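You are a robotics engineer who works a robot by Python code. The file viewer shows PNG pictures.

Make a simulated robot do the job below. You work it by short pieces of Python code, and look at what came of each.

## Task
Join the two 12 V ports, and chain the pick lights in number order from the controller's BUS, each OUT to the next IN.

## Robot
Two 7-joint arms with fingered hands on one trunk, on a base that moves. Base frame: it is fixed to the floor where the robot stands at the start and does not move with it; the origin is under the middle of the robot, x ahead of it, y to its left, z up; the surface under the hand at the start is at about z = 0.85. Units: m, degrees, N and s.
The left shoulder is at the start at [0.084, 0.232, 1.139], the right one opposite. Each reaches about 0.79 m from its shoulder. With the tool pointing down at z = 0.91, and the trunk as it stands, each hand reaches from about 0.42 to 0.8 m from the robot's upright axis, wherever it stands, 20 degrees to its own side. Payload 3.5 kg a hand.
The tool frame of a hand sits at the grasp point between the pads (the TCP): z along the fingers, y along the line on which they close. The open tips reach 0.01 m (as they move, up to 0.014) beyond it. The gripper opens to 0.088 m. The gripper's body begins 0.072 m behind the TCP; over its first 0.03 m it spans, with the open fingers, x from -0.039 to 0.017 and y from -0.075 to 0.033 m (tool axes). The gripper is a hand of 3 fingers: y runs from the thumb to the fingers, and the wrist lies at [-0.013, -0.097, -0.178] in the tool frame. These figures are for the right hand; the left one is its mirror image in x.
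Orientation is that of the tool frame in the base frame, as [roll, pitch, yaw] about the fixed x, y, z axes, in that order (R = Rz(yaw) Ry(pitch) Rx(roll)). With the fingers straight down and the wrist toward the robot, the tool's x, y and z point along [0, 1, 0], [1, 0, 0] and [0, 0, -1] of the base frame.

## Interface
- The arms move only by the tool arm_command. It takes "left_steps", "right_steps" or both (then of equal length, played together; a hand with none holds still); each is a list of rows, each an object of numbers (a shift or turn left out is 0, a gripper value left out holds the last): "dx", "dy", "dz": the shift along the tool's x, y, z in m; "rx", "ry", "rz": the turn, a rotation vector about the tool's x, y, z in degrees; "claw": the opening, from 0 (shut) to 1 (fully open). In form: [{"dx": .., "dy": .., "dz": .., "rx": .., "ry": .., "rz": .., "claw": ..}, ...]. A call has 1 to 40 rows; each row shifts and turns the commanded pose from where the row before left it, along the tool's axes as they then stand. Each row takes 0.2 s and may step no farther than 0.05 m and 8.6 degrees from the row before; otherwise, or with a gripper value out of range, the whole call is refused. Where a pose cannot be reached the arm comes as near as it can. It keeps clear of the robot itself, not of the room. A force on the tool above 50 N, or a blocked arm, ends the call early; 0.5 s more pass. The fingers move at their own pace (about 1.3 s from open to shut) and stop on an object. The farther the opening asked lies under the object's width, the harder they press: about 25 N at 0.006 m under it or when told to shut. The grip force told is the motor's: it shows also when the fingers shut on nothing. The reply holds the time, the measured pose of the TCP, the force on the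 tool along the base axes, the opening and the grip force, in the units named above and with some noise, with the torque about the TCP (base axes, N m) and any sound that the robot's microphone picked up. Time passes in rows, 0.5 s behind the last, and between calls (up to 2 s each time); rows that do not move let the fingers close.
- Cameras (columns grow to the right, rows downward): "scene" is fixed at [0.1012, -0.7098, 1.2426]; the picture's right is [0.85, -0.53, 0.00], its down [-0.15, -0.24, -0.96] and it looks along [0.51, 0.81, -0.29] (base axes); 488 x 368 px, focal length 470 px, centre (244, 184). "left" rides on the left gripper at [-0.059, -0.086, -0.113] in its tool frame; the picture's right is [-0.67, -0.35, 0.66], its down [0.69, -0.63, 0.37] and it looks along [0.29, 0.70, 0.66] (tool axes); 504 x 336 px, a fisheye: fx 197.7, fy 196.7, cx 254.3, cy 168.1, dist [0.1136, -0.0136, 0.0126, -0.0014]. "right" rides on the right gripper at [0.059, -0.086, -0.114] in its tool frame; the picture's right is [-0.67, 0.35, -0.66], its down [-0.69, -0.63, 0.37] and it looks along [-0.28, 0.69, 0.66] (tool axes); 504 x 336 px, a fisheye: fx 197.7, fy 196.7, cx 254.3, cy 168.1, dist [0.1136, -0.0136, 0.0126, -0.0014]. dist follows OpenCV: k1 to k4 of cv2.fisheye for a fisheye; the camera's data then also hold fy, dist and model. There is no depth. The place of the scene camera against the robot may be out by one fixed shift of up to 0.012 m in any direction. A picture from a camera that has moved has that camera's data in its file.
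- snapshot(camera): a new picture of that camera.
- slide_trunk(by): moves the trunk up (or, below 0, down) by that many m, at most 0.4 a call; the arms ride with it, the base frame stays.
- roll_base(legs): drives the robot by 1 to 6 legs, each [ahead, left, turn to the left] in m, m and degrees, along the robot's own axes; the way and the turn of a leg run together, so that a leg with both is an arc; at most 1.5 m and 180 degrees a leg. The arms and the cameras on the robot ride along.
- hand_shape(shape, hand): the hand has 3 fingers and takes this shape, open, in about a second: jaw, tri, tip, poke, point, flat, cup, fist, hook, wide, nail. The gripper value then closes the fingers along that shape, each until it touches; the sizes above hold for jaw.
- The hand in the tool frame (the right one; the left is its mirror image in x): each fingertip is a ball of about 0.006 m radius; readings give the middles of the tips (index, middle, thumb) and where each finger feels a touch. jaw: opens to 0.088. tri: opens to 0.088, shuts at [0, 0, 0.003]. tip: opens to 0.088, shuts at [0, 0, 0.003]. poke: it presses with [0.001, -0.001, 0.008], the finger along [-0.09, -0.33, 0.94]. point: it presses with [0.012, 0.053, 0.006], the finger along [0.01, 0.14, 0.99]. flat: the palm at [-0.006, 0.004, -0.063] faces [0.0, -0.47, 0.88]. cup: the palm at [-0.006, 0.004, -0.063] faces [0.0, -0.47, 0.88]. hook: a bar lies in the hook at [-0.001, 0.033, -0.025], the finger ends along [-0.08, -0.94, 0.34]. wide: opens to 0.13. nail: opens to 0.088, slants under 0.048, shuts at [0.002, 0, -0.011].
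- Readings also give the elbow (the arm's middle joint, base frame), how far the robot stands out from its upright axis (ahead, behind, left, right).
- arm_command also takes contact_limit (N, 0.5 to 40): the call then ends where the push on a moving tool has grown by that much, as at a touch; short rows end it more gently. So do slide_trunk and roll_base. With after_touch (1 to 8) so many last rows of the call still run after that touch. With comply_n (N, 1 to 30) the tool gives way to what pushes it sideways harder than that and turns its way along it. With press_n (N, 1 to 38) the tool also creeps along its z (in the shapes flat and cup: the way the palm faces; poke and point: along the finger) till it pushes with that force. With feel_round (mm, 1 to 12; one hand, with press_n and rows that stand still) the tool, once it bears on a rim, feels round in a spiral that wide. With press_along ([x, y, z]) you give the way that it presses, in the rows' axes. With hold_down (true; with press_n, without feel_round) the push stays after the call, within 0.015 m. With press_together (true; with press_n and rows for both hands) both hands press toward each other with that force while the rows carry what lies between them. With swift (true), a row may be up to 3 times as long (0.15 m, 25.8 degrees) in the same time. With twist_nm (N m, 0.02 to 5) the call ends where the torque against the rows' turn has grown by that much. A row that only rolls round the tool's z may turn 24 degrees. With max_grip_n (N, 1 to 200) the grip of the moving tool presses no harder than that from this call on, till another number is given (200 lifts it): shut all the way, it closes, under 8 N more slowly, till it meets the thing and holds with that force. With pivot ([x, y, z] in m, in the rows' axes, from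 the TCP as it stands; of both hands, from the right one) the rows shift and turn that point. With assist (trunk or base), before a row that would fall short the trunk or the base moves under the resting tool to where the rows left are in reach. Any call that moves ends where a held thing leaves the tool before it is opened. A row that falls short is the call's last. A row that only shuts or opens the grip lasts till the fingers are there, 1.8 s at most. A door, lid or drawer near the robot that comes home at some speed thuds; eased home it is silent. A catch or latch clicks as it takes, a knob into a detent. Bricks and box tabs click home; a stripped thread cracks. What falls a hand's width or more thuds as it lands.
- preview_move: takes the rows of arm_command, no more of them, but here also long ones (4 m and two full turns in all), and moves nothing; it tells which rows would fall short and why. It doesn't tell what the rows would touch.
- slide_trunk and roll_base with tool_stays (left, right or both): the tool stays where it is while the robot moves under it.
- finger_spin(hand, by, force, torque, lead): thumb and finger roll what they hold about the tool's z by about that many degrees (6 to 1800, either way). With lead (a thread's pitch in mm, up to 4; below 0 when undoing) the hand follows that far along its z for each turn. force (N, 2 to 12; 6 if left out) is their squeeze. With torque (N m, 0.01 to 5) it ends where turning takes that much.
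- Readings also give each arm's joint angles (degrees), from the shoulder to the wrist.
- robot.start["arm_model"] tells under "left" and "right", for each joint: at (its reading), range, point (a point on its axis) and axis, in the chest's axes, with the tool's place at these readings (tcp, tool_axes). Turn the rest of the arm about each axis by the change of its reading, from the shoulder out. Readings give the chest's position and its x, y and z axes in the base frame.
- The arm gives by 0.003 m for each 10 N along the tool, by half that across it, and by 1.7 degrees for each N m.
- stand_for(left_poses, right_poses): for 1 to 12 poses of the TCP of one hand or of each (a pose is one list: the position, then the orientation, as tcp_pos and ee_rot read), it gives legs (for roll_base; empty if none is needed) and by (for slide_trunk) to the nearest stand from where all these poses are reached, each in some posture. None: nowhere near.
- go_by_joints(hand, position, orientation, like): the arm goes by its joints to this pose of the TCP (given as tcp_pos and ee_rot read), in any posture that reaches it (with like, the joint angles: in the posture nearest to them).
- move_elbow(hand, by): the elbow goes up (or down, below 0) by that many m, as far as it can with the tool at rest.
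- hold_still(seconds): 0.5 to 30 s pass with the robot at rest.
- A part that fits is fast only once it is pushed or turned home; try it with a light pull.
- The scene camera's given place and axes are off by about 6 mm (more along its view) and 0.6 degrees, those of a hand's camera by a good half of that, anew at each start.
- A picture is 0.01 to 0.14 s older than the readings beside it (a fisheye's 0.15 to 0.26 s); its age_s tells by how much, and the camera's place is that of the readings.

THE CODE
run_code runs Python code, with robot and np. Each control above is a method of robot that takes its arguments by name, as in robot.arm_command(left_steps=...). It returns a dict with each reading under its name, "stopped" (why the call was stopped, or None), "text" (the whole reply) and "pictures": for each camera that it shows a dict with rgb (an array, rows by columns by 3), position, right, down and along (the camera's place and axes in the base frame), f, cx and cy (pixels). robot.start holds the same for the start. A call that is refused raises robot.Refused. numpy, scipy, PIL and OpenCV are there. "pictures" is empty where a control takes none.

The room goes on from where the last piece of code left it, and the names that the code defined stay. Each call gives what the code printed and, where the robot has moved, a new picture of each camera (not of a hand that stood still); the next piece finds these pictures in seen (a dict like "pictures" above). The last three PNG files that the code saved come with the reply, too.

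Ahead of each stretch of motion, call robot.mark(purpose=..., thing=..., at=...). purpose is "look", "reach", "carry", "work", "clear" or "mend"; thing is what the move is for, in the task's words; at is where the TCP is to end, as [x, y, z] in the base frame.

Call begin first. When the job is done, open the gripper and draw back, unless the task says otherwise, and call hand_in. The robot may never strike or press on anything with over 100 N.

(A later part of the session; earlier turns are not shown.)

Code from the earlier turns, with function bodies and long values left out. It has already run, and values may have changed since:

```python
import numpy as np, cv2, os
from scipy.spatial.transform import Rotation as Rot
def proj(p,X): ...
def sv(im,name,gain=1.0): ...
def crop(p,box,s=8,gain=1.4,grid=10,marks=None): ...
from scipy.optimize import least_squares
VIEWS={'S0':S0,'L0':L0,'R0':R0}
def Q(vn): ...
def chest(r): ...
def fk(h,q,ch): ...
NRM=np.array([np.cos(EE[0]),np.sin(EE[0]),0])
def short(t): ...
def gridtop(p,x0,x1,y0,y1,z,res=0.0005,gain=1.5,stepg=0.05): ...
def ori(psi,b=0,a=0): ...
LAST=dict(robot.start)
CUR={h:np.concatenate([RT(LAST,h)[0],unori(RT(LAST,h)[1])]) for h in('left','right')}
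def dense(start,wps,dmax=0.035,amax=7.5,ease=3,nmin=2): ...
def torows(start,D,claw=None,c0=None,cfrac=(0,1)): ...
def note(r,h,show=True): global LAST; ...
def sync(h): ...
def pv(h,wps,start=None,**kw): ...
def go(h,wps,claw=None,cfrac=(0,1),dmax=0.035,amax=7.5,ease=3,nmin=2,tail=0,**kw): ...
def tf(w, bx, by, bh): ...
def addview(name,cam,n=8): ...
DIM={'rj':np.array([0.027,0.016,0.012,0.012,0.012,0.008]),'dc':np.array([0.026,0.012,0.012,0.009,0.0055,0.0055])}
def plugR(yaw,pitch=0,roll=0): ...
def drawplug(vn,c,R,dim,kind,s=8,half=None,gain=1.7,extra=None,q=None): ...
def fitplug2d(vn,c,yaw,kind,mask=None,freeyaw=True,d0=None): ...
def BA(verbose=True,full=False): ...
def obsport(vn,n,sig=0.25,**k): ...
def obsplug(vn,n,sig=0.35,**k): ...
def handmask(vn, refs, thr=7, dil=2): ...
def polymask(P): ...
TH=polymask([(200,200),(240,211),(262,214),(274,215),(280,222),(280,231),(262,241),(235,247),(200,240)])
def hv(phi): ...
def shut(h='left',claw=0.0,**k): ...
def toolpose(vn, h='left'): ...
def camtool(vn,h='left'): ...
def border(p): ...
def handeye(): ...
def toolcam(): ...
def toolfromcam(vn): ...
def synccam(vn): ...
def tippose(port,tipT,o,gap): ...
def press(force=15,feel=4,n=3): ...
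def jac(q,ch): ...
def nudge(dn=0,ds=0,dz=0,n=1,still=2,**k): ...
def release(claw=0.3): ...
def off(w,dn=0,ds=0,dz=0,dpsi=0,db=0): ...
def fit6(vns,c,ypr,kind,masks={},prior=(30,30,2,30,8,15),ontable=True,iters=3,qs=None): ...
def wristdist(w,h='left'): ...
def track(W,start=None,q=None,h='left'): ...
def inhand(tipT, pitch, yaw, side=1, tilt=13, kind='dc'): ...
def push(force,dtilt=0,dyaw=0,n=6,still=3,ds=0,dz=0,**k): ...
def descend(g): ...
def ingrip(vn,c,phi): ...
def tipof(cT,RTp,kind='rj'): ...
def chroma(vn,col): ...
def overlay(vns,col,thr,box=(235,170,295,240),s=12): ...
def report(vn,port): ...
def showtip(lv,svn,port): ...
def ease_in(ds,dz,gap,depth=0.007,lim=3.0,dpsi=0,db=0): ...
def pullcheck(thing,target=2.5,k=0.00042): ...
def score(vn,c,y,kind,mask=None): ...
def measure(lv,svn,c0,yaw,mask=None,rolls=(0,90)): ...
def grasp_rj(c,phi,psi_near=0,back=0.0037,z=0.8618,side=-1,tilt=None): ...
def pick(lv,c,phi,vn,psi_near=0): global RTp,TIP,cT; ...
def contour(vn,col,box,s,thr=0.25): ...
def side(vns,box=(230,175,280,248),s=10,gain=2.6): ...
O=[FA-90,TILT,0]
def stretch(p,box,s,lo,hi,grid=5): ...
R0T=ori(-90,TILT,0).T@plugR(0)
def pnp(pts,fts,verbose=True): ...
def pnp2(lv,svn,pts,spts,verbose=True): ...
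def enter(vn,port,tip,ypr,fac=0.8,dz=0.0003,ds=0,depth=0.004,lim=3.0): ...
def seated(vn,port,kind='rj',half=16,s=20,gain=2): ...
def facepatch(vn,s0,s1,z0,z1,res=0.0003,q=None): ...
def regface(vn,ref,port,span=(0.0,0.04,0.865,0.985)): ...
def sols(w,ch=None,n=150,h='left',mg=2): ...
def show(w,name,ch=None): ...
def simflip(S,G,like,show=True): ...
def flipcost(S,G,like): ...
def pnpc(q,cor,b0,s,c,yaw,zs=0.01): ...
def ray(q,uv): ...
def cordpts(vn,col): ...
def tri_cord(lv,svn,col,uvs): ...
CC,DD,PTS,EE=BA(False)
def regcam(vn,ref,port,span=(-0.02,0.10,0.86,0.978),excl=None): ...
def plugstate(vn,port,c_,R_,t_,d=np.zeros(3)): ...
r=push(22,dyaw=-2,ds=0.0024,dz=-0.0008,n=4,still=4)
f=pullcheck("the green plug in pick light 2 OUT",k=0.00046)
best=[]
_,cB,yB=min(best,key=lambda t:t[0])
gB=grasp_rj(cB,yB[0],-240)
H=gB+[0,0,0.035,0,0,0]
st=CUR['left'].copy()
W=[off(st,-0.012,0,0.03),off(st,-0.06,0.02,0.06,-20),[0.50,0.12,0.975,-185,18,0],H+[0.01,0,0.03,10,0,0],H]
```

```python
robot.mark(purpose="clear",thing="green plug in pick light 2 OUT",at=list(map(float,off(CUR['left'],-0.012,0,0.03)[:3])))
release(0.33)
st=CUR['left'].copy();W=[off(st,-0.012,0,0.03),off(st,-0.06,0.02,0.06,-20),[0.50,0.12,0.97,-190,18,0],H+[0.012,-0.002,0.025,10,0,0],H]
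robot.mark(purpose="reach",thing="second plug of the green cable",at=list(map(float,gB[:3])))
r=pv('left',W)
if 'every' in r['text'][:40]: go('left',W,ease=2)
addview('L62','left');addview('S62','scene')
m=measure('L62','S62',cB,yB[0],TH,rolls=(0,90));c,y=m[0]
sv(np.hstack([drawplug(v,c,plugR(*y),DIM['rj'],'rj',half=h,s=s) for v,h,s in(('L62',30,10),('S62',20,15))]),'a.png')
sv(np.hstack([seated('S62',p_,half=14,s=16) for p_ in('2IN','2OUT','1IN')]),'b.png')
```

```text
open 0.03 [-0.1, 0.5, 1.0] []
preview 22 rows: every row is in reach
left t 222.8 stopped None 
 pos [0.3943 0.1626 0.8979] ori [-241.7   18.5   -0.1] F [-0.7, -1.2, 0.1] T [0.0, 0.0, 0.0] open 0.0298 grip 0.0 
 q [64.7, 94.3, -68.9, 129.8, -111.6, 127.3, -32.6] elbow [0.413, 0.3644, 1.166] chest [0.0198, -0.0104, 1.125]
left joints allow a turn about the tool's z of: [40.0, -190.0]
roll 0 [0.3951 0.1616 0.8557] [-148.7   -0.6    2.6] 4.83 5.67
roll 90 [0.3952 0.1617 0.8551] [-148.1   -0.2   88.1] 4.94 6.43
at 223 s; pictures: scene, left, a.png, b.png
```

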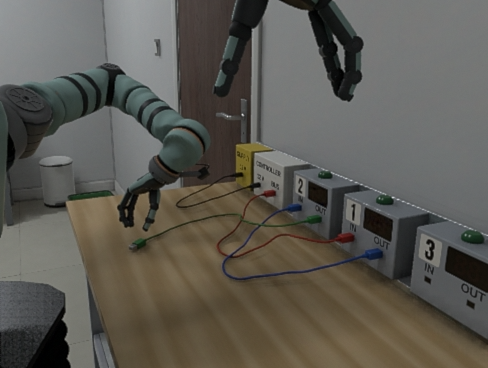

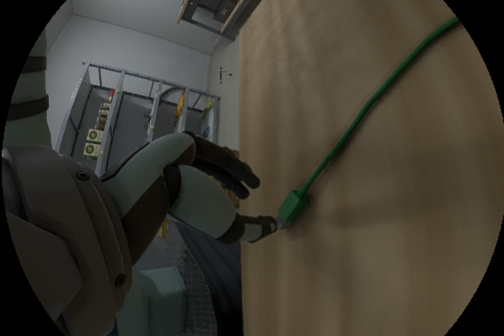

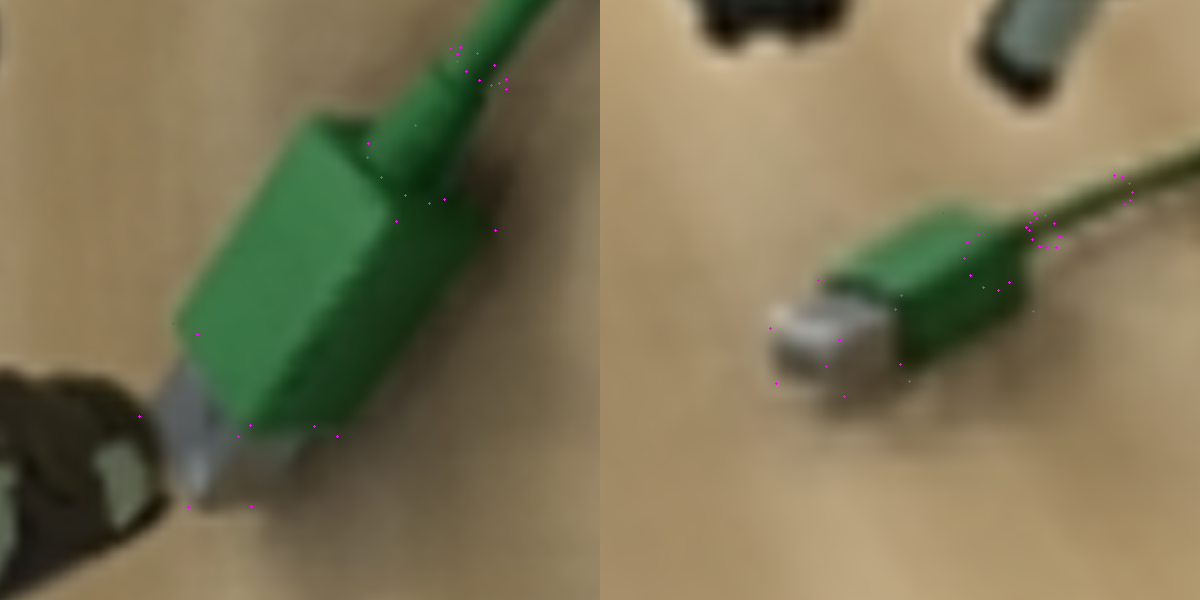

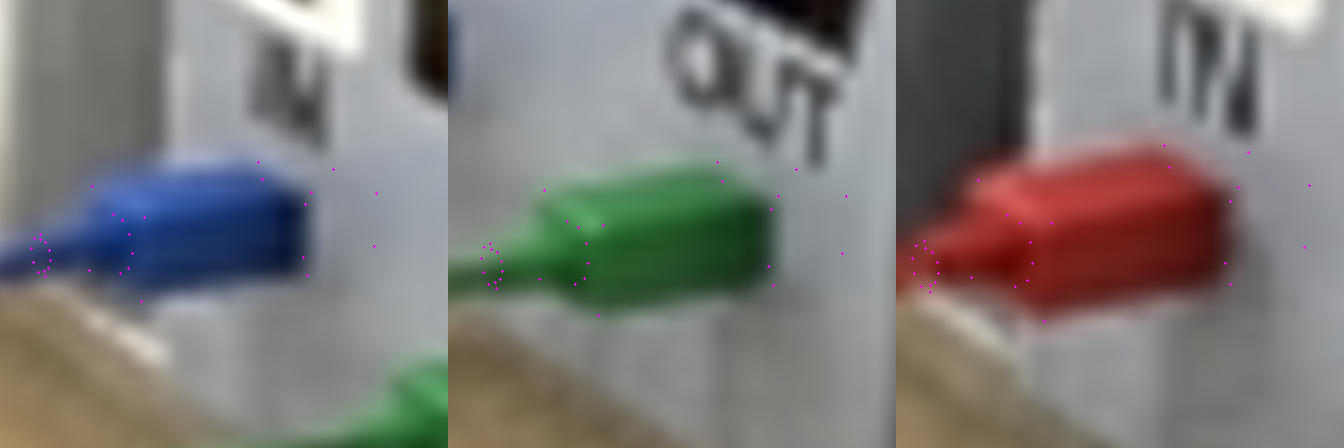

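```python
cB=np.array([0.3953,0.1618,0.8562]);phiB=-149.0
ok=pick('L62',cB,phiB,'L63',-240);print(ok)
addview('S63','scene')
sv(np.hstack([crop(VIEWS['L63'],(225,160,295,245),s=9,gain=2.4),np.pad(crop(VIEWS['S63'],(115,215,165,260),s=14,gain=1.8),((0,765-630),(0,0),(0,0)))]),'a.png')
```

```text
left t 224.9 stopped None 
 pos [0.3994 0.1626 0.8634] ori [-238.6   17.6   -0.3] F [-0.2, 0.1, 0.5] T [0.0, -0.02, 0.0] open 0.0298 grip 0.0 
 q [60.3, 91.1, -70.1, 126.7, -112.8, 121.9, -28.0] elbow [0.4166, 0.3595, 1.1475] chest [0.0199, -0.0104, 1.125]
left joints allow a turn about the tool's z of: [50.0, -190.0]
left t 226.5 stopped None 
 pos [0.3993 0.1626 0.8635] ori [-238.6   17.6   -0.3] F [0.4, -0.5, 0.9] T [-0.03, 0.02, -0.03] open 0.0088 grip 25.3 
 q [60.3, 91.1, -70.1, 126.7, -112.8, 121.9, -27.9] elbow [0.4166, 0.3595, 1.1475] chest [0.0199, -0.0104, 1.125]
left_mean force: [-0.06, -0.1, -0.04] |left_touch: [[-0.005, 0.0068, 0.0038], [0.01, 0.0059, 0.0033], [0.0004, -0.0089, 0.0021]] |left joints allow a turn about the tool's z of: [50.0, -190.0]
[[-0.0034, 0.0099, 0.003], [0.0102, 0.0101, 0.0031], [-0.0001, -0.0137, 0.0024]]
from table [0.0006 0.001  0.0071] [0.0247 0.0012 0.0148]
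True
at 227 s; pictures: scene, left, a.png
```

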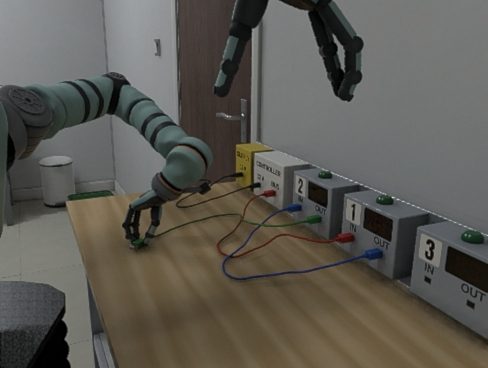

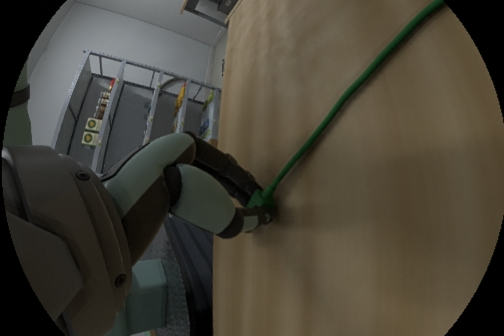

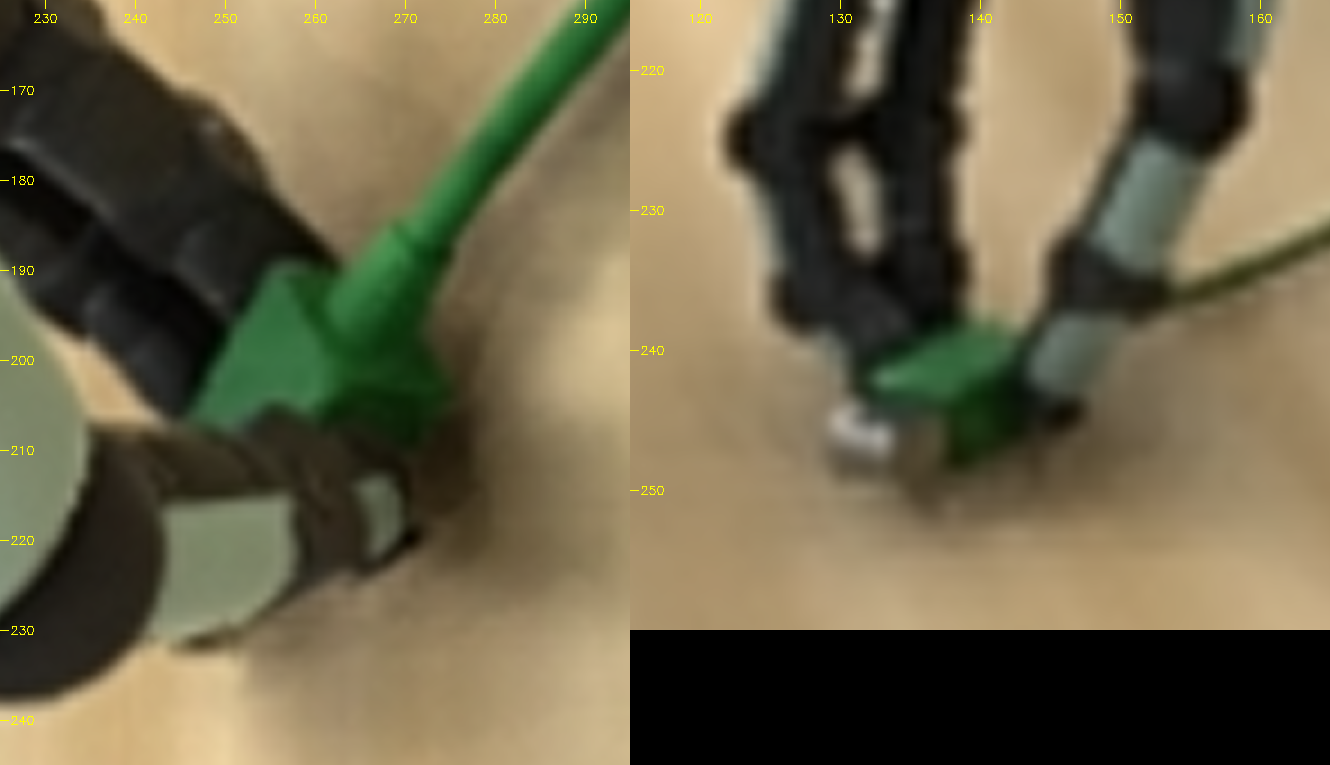

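```python
ft=np.array(LAST['left_fingertips']);TIP=np.array([0.0250,((ft[0,1]+ft[1,1])/2+ft[2,1])/2,0.0143]);print(TIP)
st=CUR['left'].copy();E=tippose('3IN',TIP,O,0.013);Es=tippose('3IN',TIP,O,-0.02)
M=np.array([0.405,0.03,0.945,-183,18,0]);W1=[st+[0,-0.004,0.03,3,0,0],M]
pv('left',W1,dmax=0.025,amax=6);t1=track(W1);print(t1[-1])
BH=-11
M2=tf(M,0,0,-BH);print('after turn',M2)
W2=[[0.47,-0.19,0.945,-150,18,0],off(E,-0.05,0.012,0.022,-10),E]
print(track([tf(w,0,0,BH) for w in W2+[Es]],start=M,q=np.radians(t1[-1][0])))
print(short(robot.preview_move(left_steps=torows(st,dense(st,W1+[tf(w,0,0,BH) for w in W2+[Es]],0.035,7.5,1)))['text']))
```

```text
[ 0.025   -0.00185  0.0143 ]
preview 12 rows: every row is in reach
([60, 86, -50, 122, -78, 96, 38], np.float64(0.0))
after turn [   0.40328328   -0.04782883    0.945      -194.           18.            0.        ]
[([61, 83, -50, 120, -78, 92, 47], np.float64(0.0)), ([61, 80, -49, 118, -79, 88, 56], np.float64(0.0)), ([63, 77, -49, 115, -81, 84, 64], np.float64(0.0)), ([64, 74, -49, 113, -83, 80, 72], np.float64(0.0)), ([65, 72, -50, 110, -85, 77, 80], np.float64(0.0)), ([66, 70, -50, 108, -88, 74, 88], np.float64(0.0)), ([67, 68, -51, 105, -92, 71, 95], np.float64(0.0)), ([69, 66, -52, 102, -95, 69, 102], np.float64(0.0)), ([70, 64, -53, 98, -99, 67, 109], np.float64(0.0)), ([72, 61, -54, 93, -103, 65, 116], np.float64(0.0)), ([73, 59, -55, 88, -107, 64, 121], np.float64(0.0)), ([75, 55, -56, 81, -110, 62, 126], np.float64(0.0)), ([76, 52, -57, 74, -114, 61, 131], np.float64(0.0)), ([77, 48, -57, 65, -114, 59, 131], np.float64(0.0)), ([80, 43, -57, 51, -109, 60, 119], np.float64(0.0))]
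every row is in reach
at 227 s; pictures: scene
```

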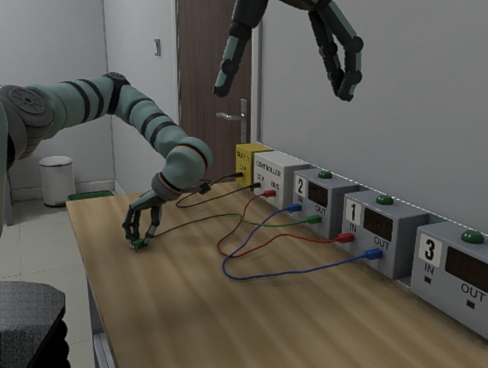

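```python
robot.mark(purpose="carry",thing="second plug of the green cable to pick light 3 IN",at=list(map(float,E[:3])))
r=go('left',W1,dmax=0.025,amax=6)
if not r['stopped'] and LAST['left_opening']>0.004:
    r=robot.roll_base(legs=[[0,0,BH]]);CUR['left'][3]+=BH;note(r,'left');sync('left');print(LAST['robot x, y, heading'],LAST['left_fingertips'])
```

```text
left t 229.3 stopped None 
 pos [0.4039 0.033  0.9448] ori [-182.8   18.1   -0.3] F [0.0, -0.3, 0.1] T [0.0, -0.01, -0.02] open 0.0087 grip 25.4 
 q [62.7, 88.5, -53.5, 123.8, -75.2, 93.9, 37.4] elbow [0.4282, 0.3473, 1.149] chest [0.0223, -0.0119, 1.1238]
left_touch: [[-0.0046, 0.0074, 0.0028], [0.0104, 0.0058, 0.0029], [0.0005, -0.0084, 0.0018]] |left joints allow a turn about the tool's z of: [100.0, -90.0]
left t 231.4 stopped stopped in leg 1: the robot was blocked (the scanner: something stands in the base's way); the commanded pose is now the measured one 
 pos [0.4048 0.0271 0.9441] ori [-183.5   18.1   -0.3] F [-0.2, -1.1, -0.1] T [-0.01, 0.02, -0.01] open 0.0086 grip 25.2 
 q [62.7, 88.5, -53.5, 123.8, -75.2, 93.9, 37.3] elbow [0.4289, 0.3435, 1.1493] chest [0.0221, -0.0121, 1.1238]
left_touch: [[-0.0034, 0.0073, 0.0029], [0.0093, 0.0059, 0.0026], [-0.0004, -0.0088, 0.0017]] |stops so far: 1 |stopped in leg 1: the robot was blocked (the scanner: something stands in the base's way); the commanded pose is now the measured one
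[0.0028, -0.0008, -30.4] [[-0.0034, 0.0099, 0.003], [0.0102, 0.0101, 0.0031], [-0.0001, -0.0137, 0.0024]]
at 231 s; pictures: scene, right, left
```

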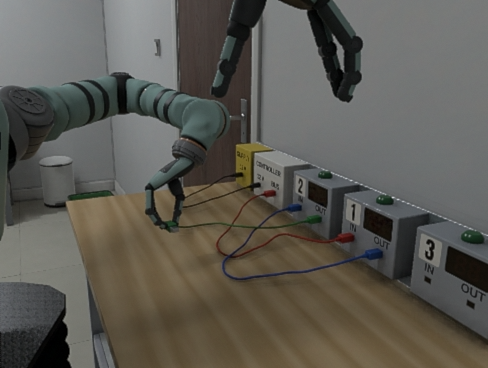

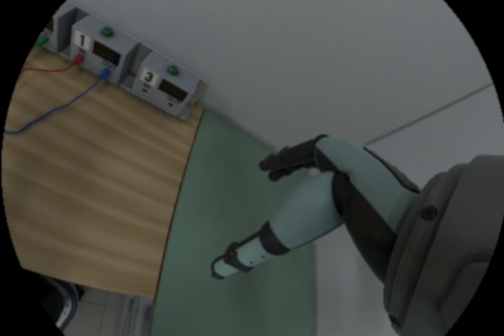

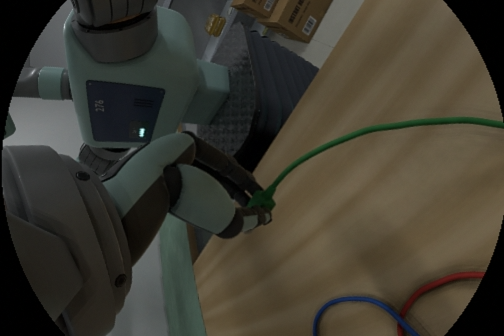

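```python
sync('left');CUR['left'][3]=(CUR['left'][3]+360)%360-360;st=CUR['left'].copy();print(st)
W2=[[0.46,-0.14,0.945,-145,18,0],off(E,-0.05,0.012,0.022,-8),E]
for extra in(0.0,0.025,0.033,0.05,0.07):
    r=robot.preview_move(left_steps=torows(st,dense(st,W2+([off(E,extra)] if extra else []),0.035,7.5,1)));print(extra,r['text'][:600])
print(track(W2+[off(E,0.025)])[-4:])
def pose6(w): return list(map(float,w[:3]))+list(map(float,Rot.from_matrix(ori(*w[3:])).as_euler('xyz',degrees=True)))
for extra in(0.035,0.05,0.07):
    print(extra,robot.stand_for(left_poses=[pose6(E),pose6(off(E,extra))])['text'])
print(LAST['text'][-600:])
```

```text
[   0.4048        0.0271        0.9441     -183.49999995   18.10000688   -0.30000009]
0.0 every row is in reach
left fingertips at the last pose, as now bent (base frame): [[0.65, -0.312, 0.904], [0.663, -0.314, 0.909], [0.656, -0.29, 0.907]]
0.025 every row is in reach
left fingertips at the last pose, as now bent (base frame): [[0.674, -0.316, 0.905], [0.688, -0.317, 0.909], [0.681, -0.293, 0.907]]
0.033 left hand would fall short: row 14 (row 14: the arm is stretched; short by 0.004 m and 0.0 degrees; the last pose is in reach with the trunk moved by -0.1 m; with assist the robot looks for a place from which the rows are in reach)
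left fingertips at the last pose, as now bent (base frame): [[0.682, -0.317, 0.905], [0.695, -0.319, 0.909], [0.689, -0.295, 0.907]]
0.05 left hand would fall short: row 15 (row 15: the arm is stretched; short by 0.02 m and 0.0 degrees; the last pose is in reach with the trunk moved by -0.15 m; with assist the robot looks for a place from which the rows are in reach)
left fingertips at the last pose, as now bent (base frame): [[0.699, -0.319, 0.905], [0.712, -0.321, 0.909], [0.706, -0.297, 0.907]]
0.07 left hand would fall short: row 14, 15 (row 14: the arm is stretched; short by 0.008 m and 0.0 degrees; the last pose is in reach with the trunk moved by -0.1 m; with assist the robot looks for a place from which the rows are in reach)
left fingertips at the last pose, as now bent (base frame): [[0.719, -0.321, 0.905], [0.732, -0.323, 0.909], [0.725, -0.299, 0.907]]
[([84, 41, -63, 71, -107, 62, 122], np.float64(0.0)), ([86, 36, -63, 61, -108, 60, 124], np.float64(0.0)), ([87, 30, -63, 48, -108, 58, 122], np.float64(0.0)), ([91, 20, -59, 21, -100, 61, 101], np.float64(0.0))]
0.035 legs: [[0.0, -0.075, 0.0], [0.0, 0.0, -30.0]]
by: -0.1
0.05 legs: [[0.0, -0.075, 0.0], [0.0, 0.0, -30.0]]
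by: -0.1
0.07 legs: [[0.0, 0.0, -60.0]]
by: 0.0
 0.0485, 0.0018], [-0.0093, 0.0499, 0.0027], [-0.0004, -0.0493, 0.0012]]
right_joint angles: [123.0, 75.1, -68.7, 106.7, -123.8, 111.9, -156.1]
right_elbow: [0.0046, -0.4988, 1.2881]
trunk travel left (down, up): [-0.201, 0.254]
robot x, y, heading: [0.0028, -0.0008, -30.4]
stands out: [0.549, 0.255, 0.584, 0.492]
chest position: [0.0221, -0.0121, 1.1238]
chest axes: [[0.8496, -0.4983, -0.1727], [0.5058, 0.8626, -0.0005], [0.1492, -0.087, 0.985]]
stops so far: 1
stopped in leg 1: the robot was blocked (the scanner: something stands in the base's way); the commanded pose is now the measured one
at 231 s; pictures: scene
```

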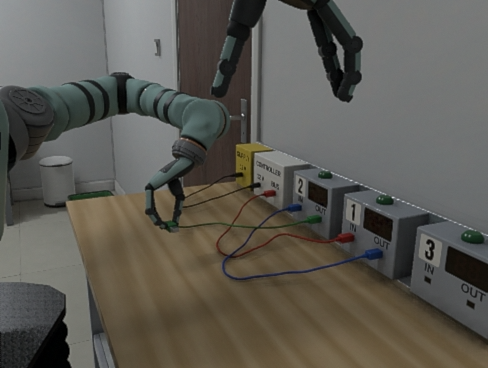

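```python
P1=np.array([0.515,-0.215,0.94,-128,18,0]);W=[[0.44,-0.10,0.945,-156,18,0],P1]
robot.mark(purpose="carry",thing="second plug of the green cable to pick light 3 IN",at=list(map(float,E[:3])))
r=pv('left',W,dmax=0.025,amax=6)
if 'every' in r['text'][:40]:
    r=go('left',W,dmax=0.025,amax=6)
    if not r['stopped']:
        r=robot.slide_trunk(by=-0.12,tool_stays='left');note(r,'left');sync('left');print(LAST['right_tcp_pos'],LAST['right_elbow'],LAST['chest axes'],LAST['left_fingertips'])
        st=CUR['left'].copy();W2=[off(E,-0.05,0.018,0.018,-8),E]
        for extra in(0.035,0.05,0.07):
            print(extra,short(robot.preview_move(left_steps=torows(st,dense(st,W2+[off(E,extra)],0.035,7.5,1)))['text']))
        print(track(W2+[off(E,0.025)])[-4:])
```

```text
preview 13 rows: every row is in reach
left t 235.2 stopped None 
 pos [ 0.514  -0.2141  0.9412] ori [-127.8   18.1   -0. ] F [-0.2, 1.3, -0.8] T [-0.01, 0.0, 0.0] open 0.0086 grip 24.7 
 q [78.1, 53.6, -58.8, 94.9, -99.8, 66.4, 110.5] elbow [0.4879, 0.1759, 1.0958] chest [0.0214, -0.013, 1.1225]
left_touch: [[-0.0038, 0.0062, 0.0032], [0.0097, 0.0059, 0.0026], [0.0008, -0.0095, 0.0024]] |left joints allow a turn about the tool's z of: [260.0, -50.0] |stops so far: 1
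left t 237.7 stopped None 
 pos [ 0.5146 -0.2147  0.9424] ori [-127.8   18.2   -0. ] F [-0.1, 0.0, -0.5] T [0.0, 0.0, -0.02] open 0.0081 grip 25.3 
 q [100.9, 64.4, -49.9, 105.6, -97.0, 81.3, 119.5] elbow [0.5377, 0.1626, 1.0217] chest [0.0712, -0.0418, 0.9841]
left_touch: [[-0.0035, 0.0059, 0.0024], [0.0096, 0.0062, 0.0032], [0.0014, -0.0102, 0.0013]] |stops so far: 1
[0.326, -0.402, 1.0978] [0.0292, -0.5249, 1.1557] [[0.804, -0.4714, -0.3625], [0.5058, 0.8626, 0.0001], [0.3126, -0.1834, 0.932]] [[-0.0038, 0.0092, 0.0029], [0.0102, 0.0101, 0.0031], [0.001, -0.0123, 0.0021]]
0.035 every row is in reach
0.05 every row is in reach
0.07 every row is in reach
[([105, 55, -57, 87, -109, 78, 131], np.float64(0.0)), ([106, 51, -59, 80, -112, 76, 134], np.float64(0.0)), ([107, 47, -60, 73, -114, 75, 135], np.float64(0.0)), ([108, 44, -60, 61, -111, 75, 126], np.float64(0.0))]
at 238 s; pictures: scene, right, left
```

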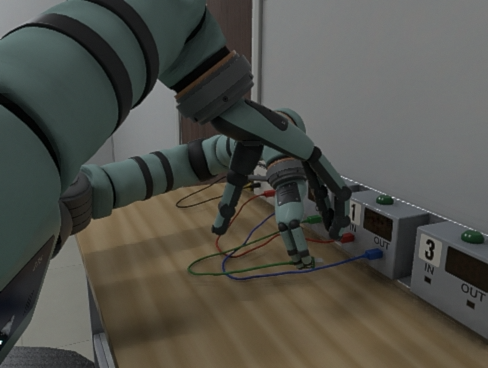

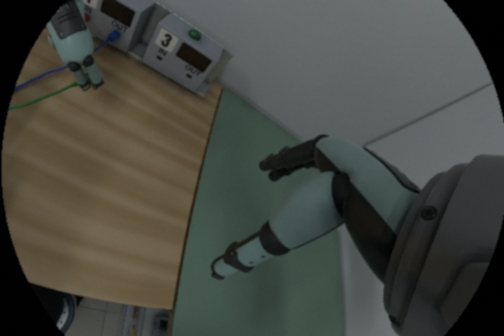

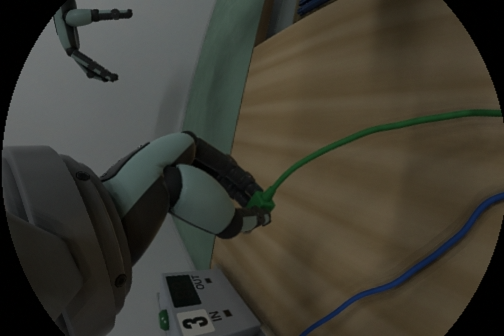

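```python
q=np.radians(track(W2+[off(E,0.025)])[-1][0]);P=fk('left',q,chest(LAST))[2];print([(x.round(2),round(x@NRM,2)) for x in P[3:]])
r=pv('left',W2,dmax=0.02,amax=5)
if 'every' in r['text'][:40] and (P[3:]@NRM).max()<0.675: go('left',W2,dmax=0.02,amax=5)
addview('L64','left');addview('S64','scene');print(LAST['left_fingertips'])
report('L64','3IN')
sv(showtip('L64','S64','3IN'),'a.png')
u=proj(Q('S64'),PTS['3IN']).astype(int)
sv(np.hstack([crop(VIEWS['L64'],(230,172,290,244),s=11,gain=2.6,grid=5),np.pad(crop(VIEWS['S64'],(u[0]-45,u[1]-18,u[0]+8,u[1]+30),s=14,gain=2.0,grid=5),((0,792-672),(0,0),(0,0)))]),'b.png')
```

```text
[(array([0.53, 0.05, 1.01]), np.float64(0.52)), (array([ 0.59, -0.03,  1.04]), np.float64(0.59)), (array([ 0.65, -0.2 ,  1.08]), np.float64(0.67)), (array([ 0.66, -0.24,  1.04]), np.float64(0.68))]
preview 11 rows: every row is in reach
[[-0.0038, 0.0092, 0.0029], [0.0102, 0.0101, 0.0031], [0.001, -0.0123, 0.0021]]
tip-port n,s,z mm: cam [-165.2   55.7   35.3] reading [-165.7   55.2   34.8] [-127.7   18.2   -0.1]
at 238 s; pictures: scene, a.png, b.png
```

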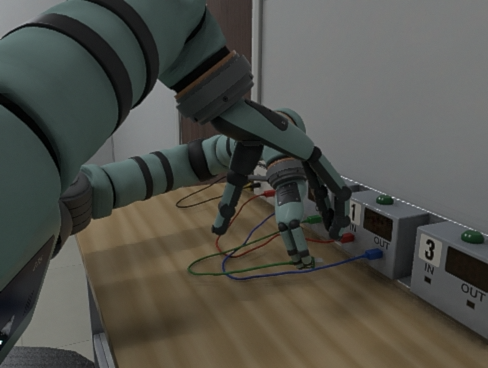

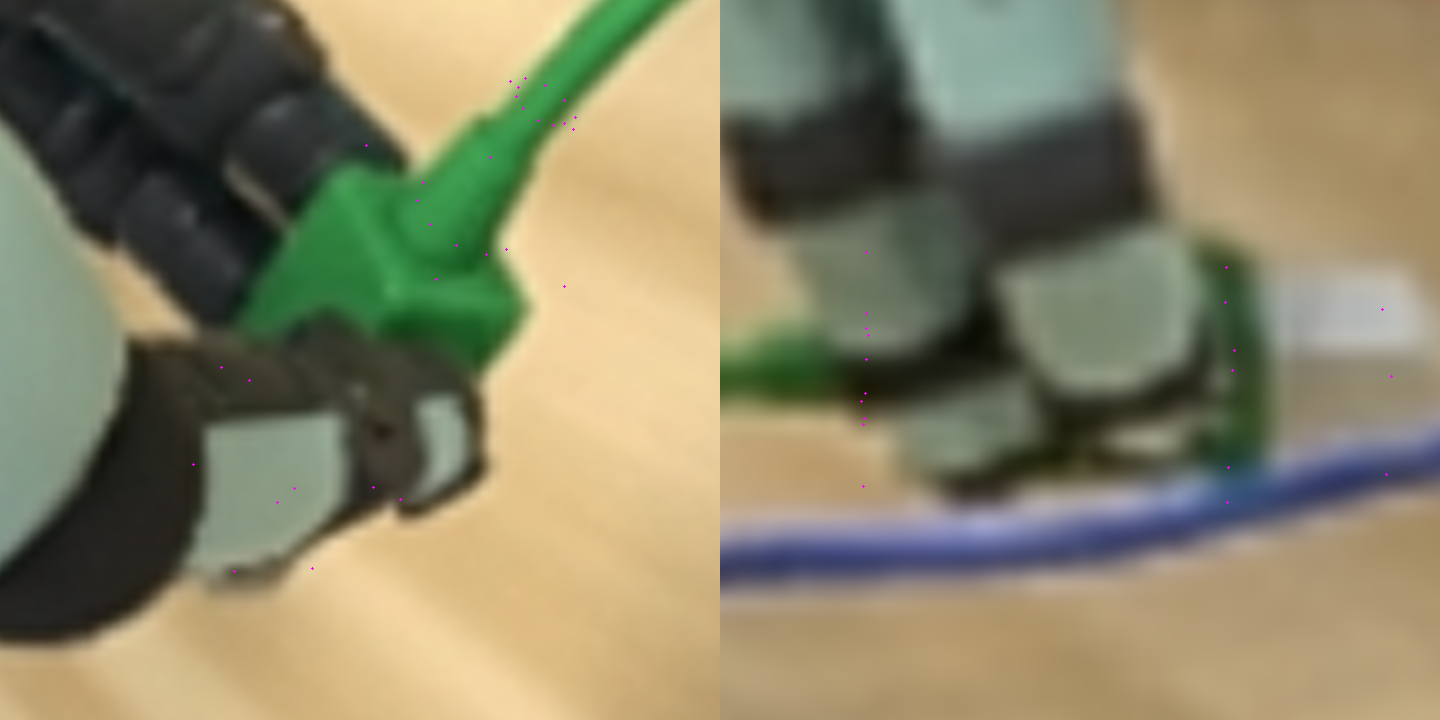

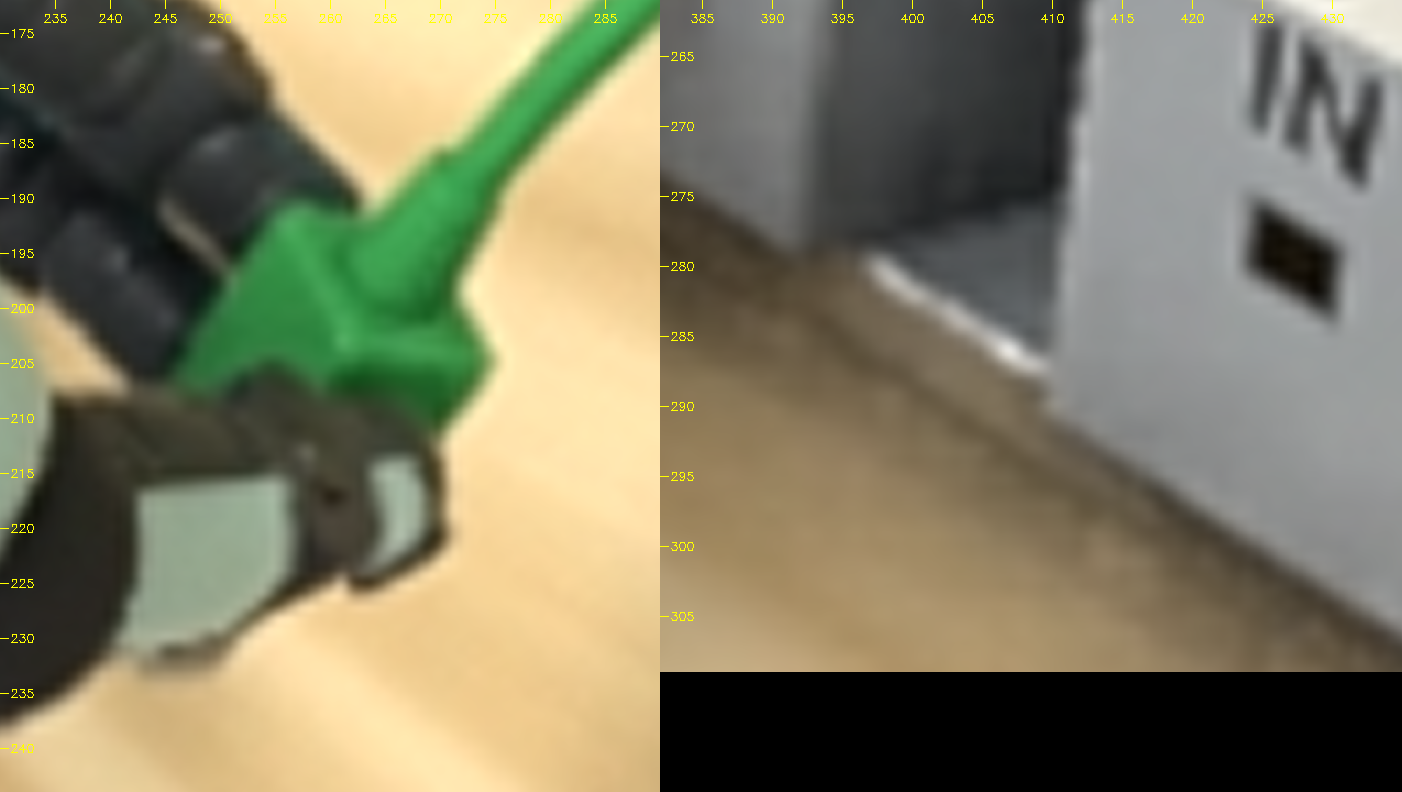

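```python
sv(crop(VIEWS['S64'],(283,250,323,276),s=34,gain=1.9,grid=2),'a.png')
c_,R_,t_,ypr=pnp2('L64','S64',{'tl':(261.7,203.3),'bl':(274.3,204.7),'tr':(256.3,191.2),'boot':(272.8,187.3)},{})
cT,RTp,TIP=c_,R_,t_
sv(showtip('L64','S64','3IN'),'b.png')
```

```text
centre [ 3.5 -1.4  6. ] yaw(left+),pitch(down+),roll [-1.5 -0.4  3.1] tip [27.7 -0.7 13.7] res [ 0.4  0.4 -0.2 -0.1  0.1 -0.8 -0.4  0.3 -0.   0.6 -0.1  0.6]
at 238 s; pictures: a.png, b.png
```

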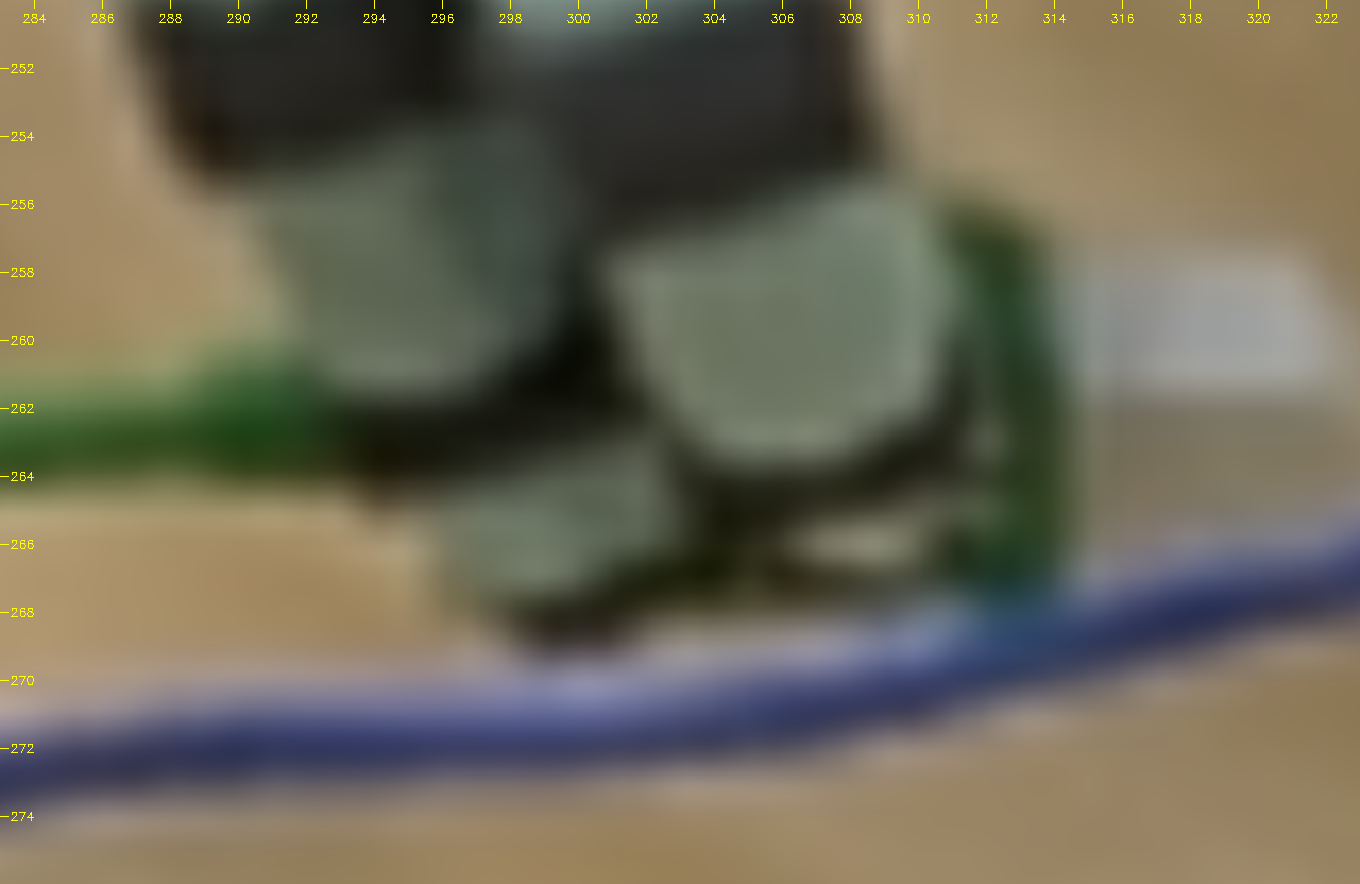

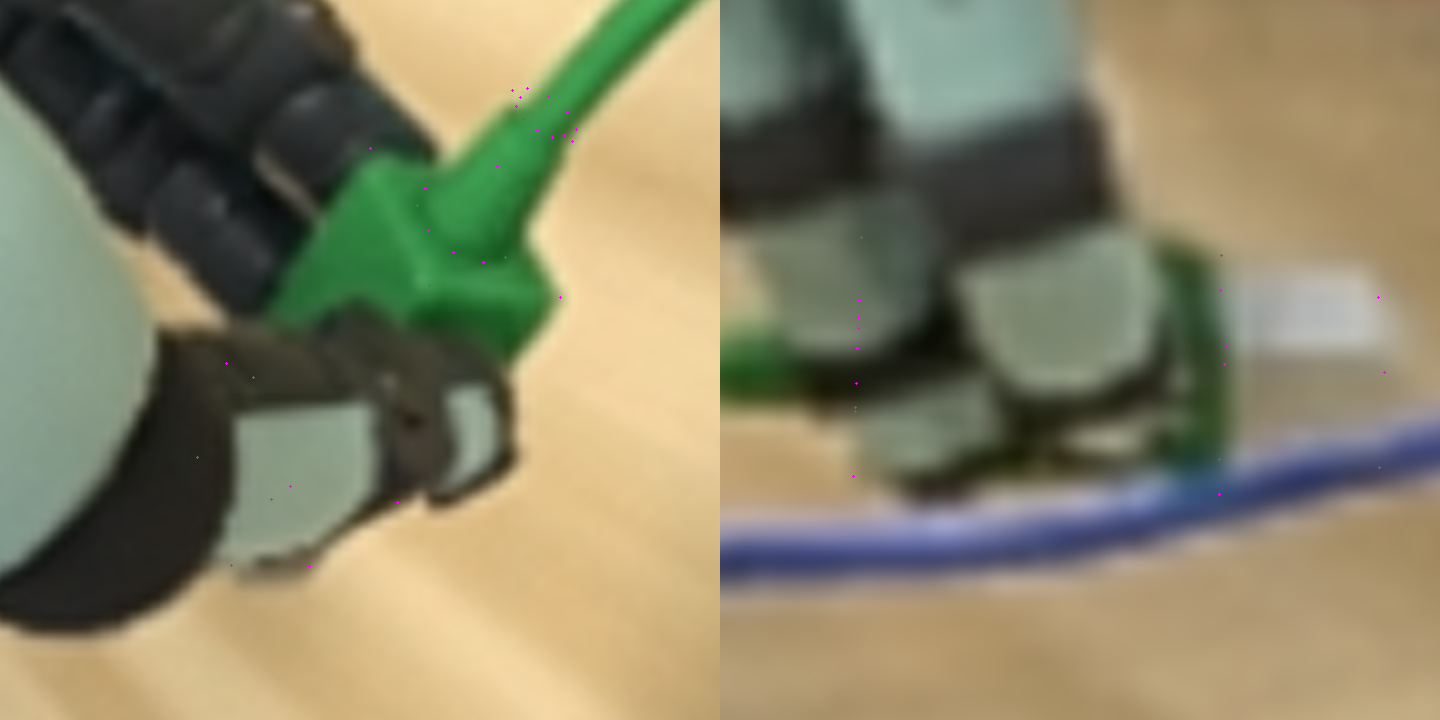

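```python
def pnp3(lv,svn,pts,spts,soff=0.6):
    L,W,H,tl,tw,th=DIM['rj'];rr=0.0004;tq=toolcam();p,Rt=toolfromcam(lv);qs=Q(svn)
    M={'tl':(-L/2+rr,W/2-rr,H/2-rr),'bl':(-L/2+rr,W/2-rr,-H/2+rr),'tr':(-L/2+rr,-W/2+rr,H/2-rr),'boot':(-L/2-0.011,0,0),'tipbl':(L/2+tl,tw/2-0.0002,-th/2+0.0002),
       'br':(-L/2+rr,-W/2+rr,-H/2+rr),'fbr':(L/2-rr,-W/2+rr,-H/2+rr),'tipbr':(L/2+tl,-tw/2,-th/2),'tiptr':(L/2+tl,-tw/2,th/2),'tiptl':(L/2+tl,tw/2,th/2),'ftl':(L/2-rr,W/2-rr,H/2-rr),'ftr':(L/2-rr,-W/2+rr,H/2-rr)}
    fts=np.array(VIEWS[lv]['state']['left_fingertips'])
    def pose(x): return x[:3]*1e-3,R0T@plugR(x[3],x[4],x[5])
    def f(x):
        c,R=pose(x);r=[(proj(tq,c+R@np.array(M[k]))-np.array(uv))/(0.8 if k in('boot','tr') else 0.5) for k,uv in pts.items()]
        r+=[(proj(qs,p+Rt@(c+R@np.array(M[k])))+x[6:8]-np.array(uv))/np.array([0.6,0.3]) for k,uv in spts.items()]
        yc=((fts[0,1]+fts[1,1])/2+fts[2,1])/2;yawf=np.degrees(np.arctan2(fts[0,1]-fts[1,1],0.0135))
        return np.concatenate(r+[[(c[1]-yc)/0.0008,(x[3]-yawf)/4,x[4]/6,x[5]/5],x[6:8]/soff])
    s=least_squares(f,[2,-1,7,0,0,0,0,0]);c,R=pose(s.x);t=tipof(c,R)
    print('centre',s.x[:3].round(1),'yaw(left+),pitch(down+),roll',s.x[3:6].round(1),'tip',(t*1e3).round(1),'scene off',s.x[6:].round(1),'res',s.fun.round(1))
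    return c,R,t,s.x[3:6]
c_,R_,t_,ypr=pnp3('L64','S64',{'tl':(261.7,203.3),'bl':(274.3,204.7),'tr':(256.3,191.2),'boot':(272.8,187.3)},{'tiptl':(321.4,257.4),'tiptr':(322.2,261.7),'ftl':(313.2,256.2),'boot':(288.5,262.5)})
cT,RTp,TIP=c_,R_,t_
sync('left');E=tippose('3IN',TIP,O,0.013);W2=[off(E,-0.05,0.018,0.018,-8),E]
r=pv('left',W2,dmax=0.02,amax=5)
if 'every' in r['text'][:40]: go('left',W2,dmax=0.02,amax=5)
addview('L65','left');addview('S65','scene');print(LAST['left_fingertips'])
report('L65','3IN')
sv(showtip('L65','S65','3IN'),'a.png')
u=proj(Q('S65'),PTS['3IN']).astype(int)
sv(np.hstack([crop(VIEWS['L65'],(230,172,290,244),s=11,gain=2.6,grid=5),np.pad(crop(VIEWS['S65'],(u[0]-45,u[1]-18,u[0]+8,u[1]+30),s=14,gain=2.0,grid=5),((0,792-672),(0,0),(0,0)))]),'b.png')
```

```text
centre [ 4.1 -1.6  5.9] yaw(left+),pitch(down+),roll [ 0.9 -3.4  4.4] tip [28.7 -2.1 12.3] scene off [-0.4  0.1] res [ 0.6 -0.6 -0.6  0.5  0.2 -0.5 -0.1  0.2  0.2  0.6  0.  -0.8  0.3  0.5  0.1 -0.4 -0.4  1.2 -0.6  0.9 -0.6  0.2]
preview 11 rows: every row is in reach
left t 240.3 stopped None 
 pos [ 0.6513 -0.3038  0.9029] ori [-98.   17.9  -0.1] F [0.6, 0.5, -0.2] T [-0.01, -0.02, -0.04] open 0.0081 grip 24.9 
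 q [106.1, 47.3, -59.4, 72.4, -114.4, 74.7, 134.1] elbow [0.536, 0.0715, 1.0111] chest [0.0714, -0.0422, 0.984]
left_touch: [[-0.0037, 0.0067, 0.0031], [0.0102, 0.006, 0.0027], [0.0008, -0.0097, 0.0023]] |left joints allow a turn about the tool's z of: [40.0, -30.0] |stops so far: 1
[[-0.0038, 0.0092, 0.0029], [0.0102, 0.0101, 0.0031], [0.001, -0.0123, 0.0021]]
tip-port n,s,z mm: cam [-13.4  -1.3  -2.2] reading [-12.7  -1.   -1.9] [-98.   17.7  -0.1]
at 240 s; pictures: scene, left, a.png, b.png
```

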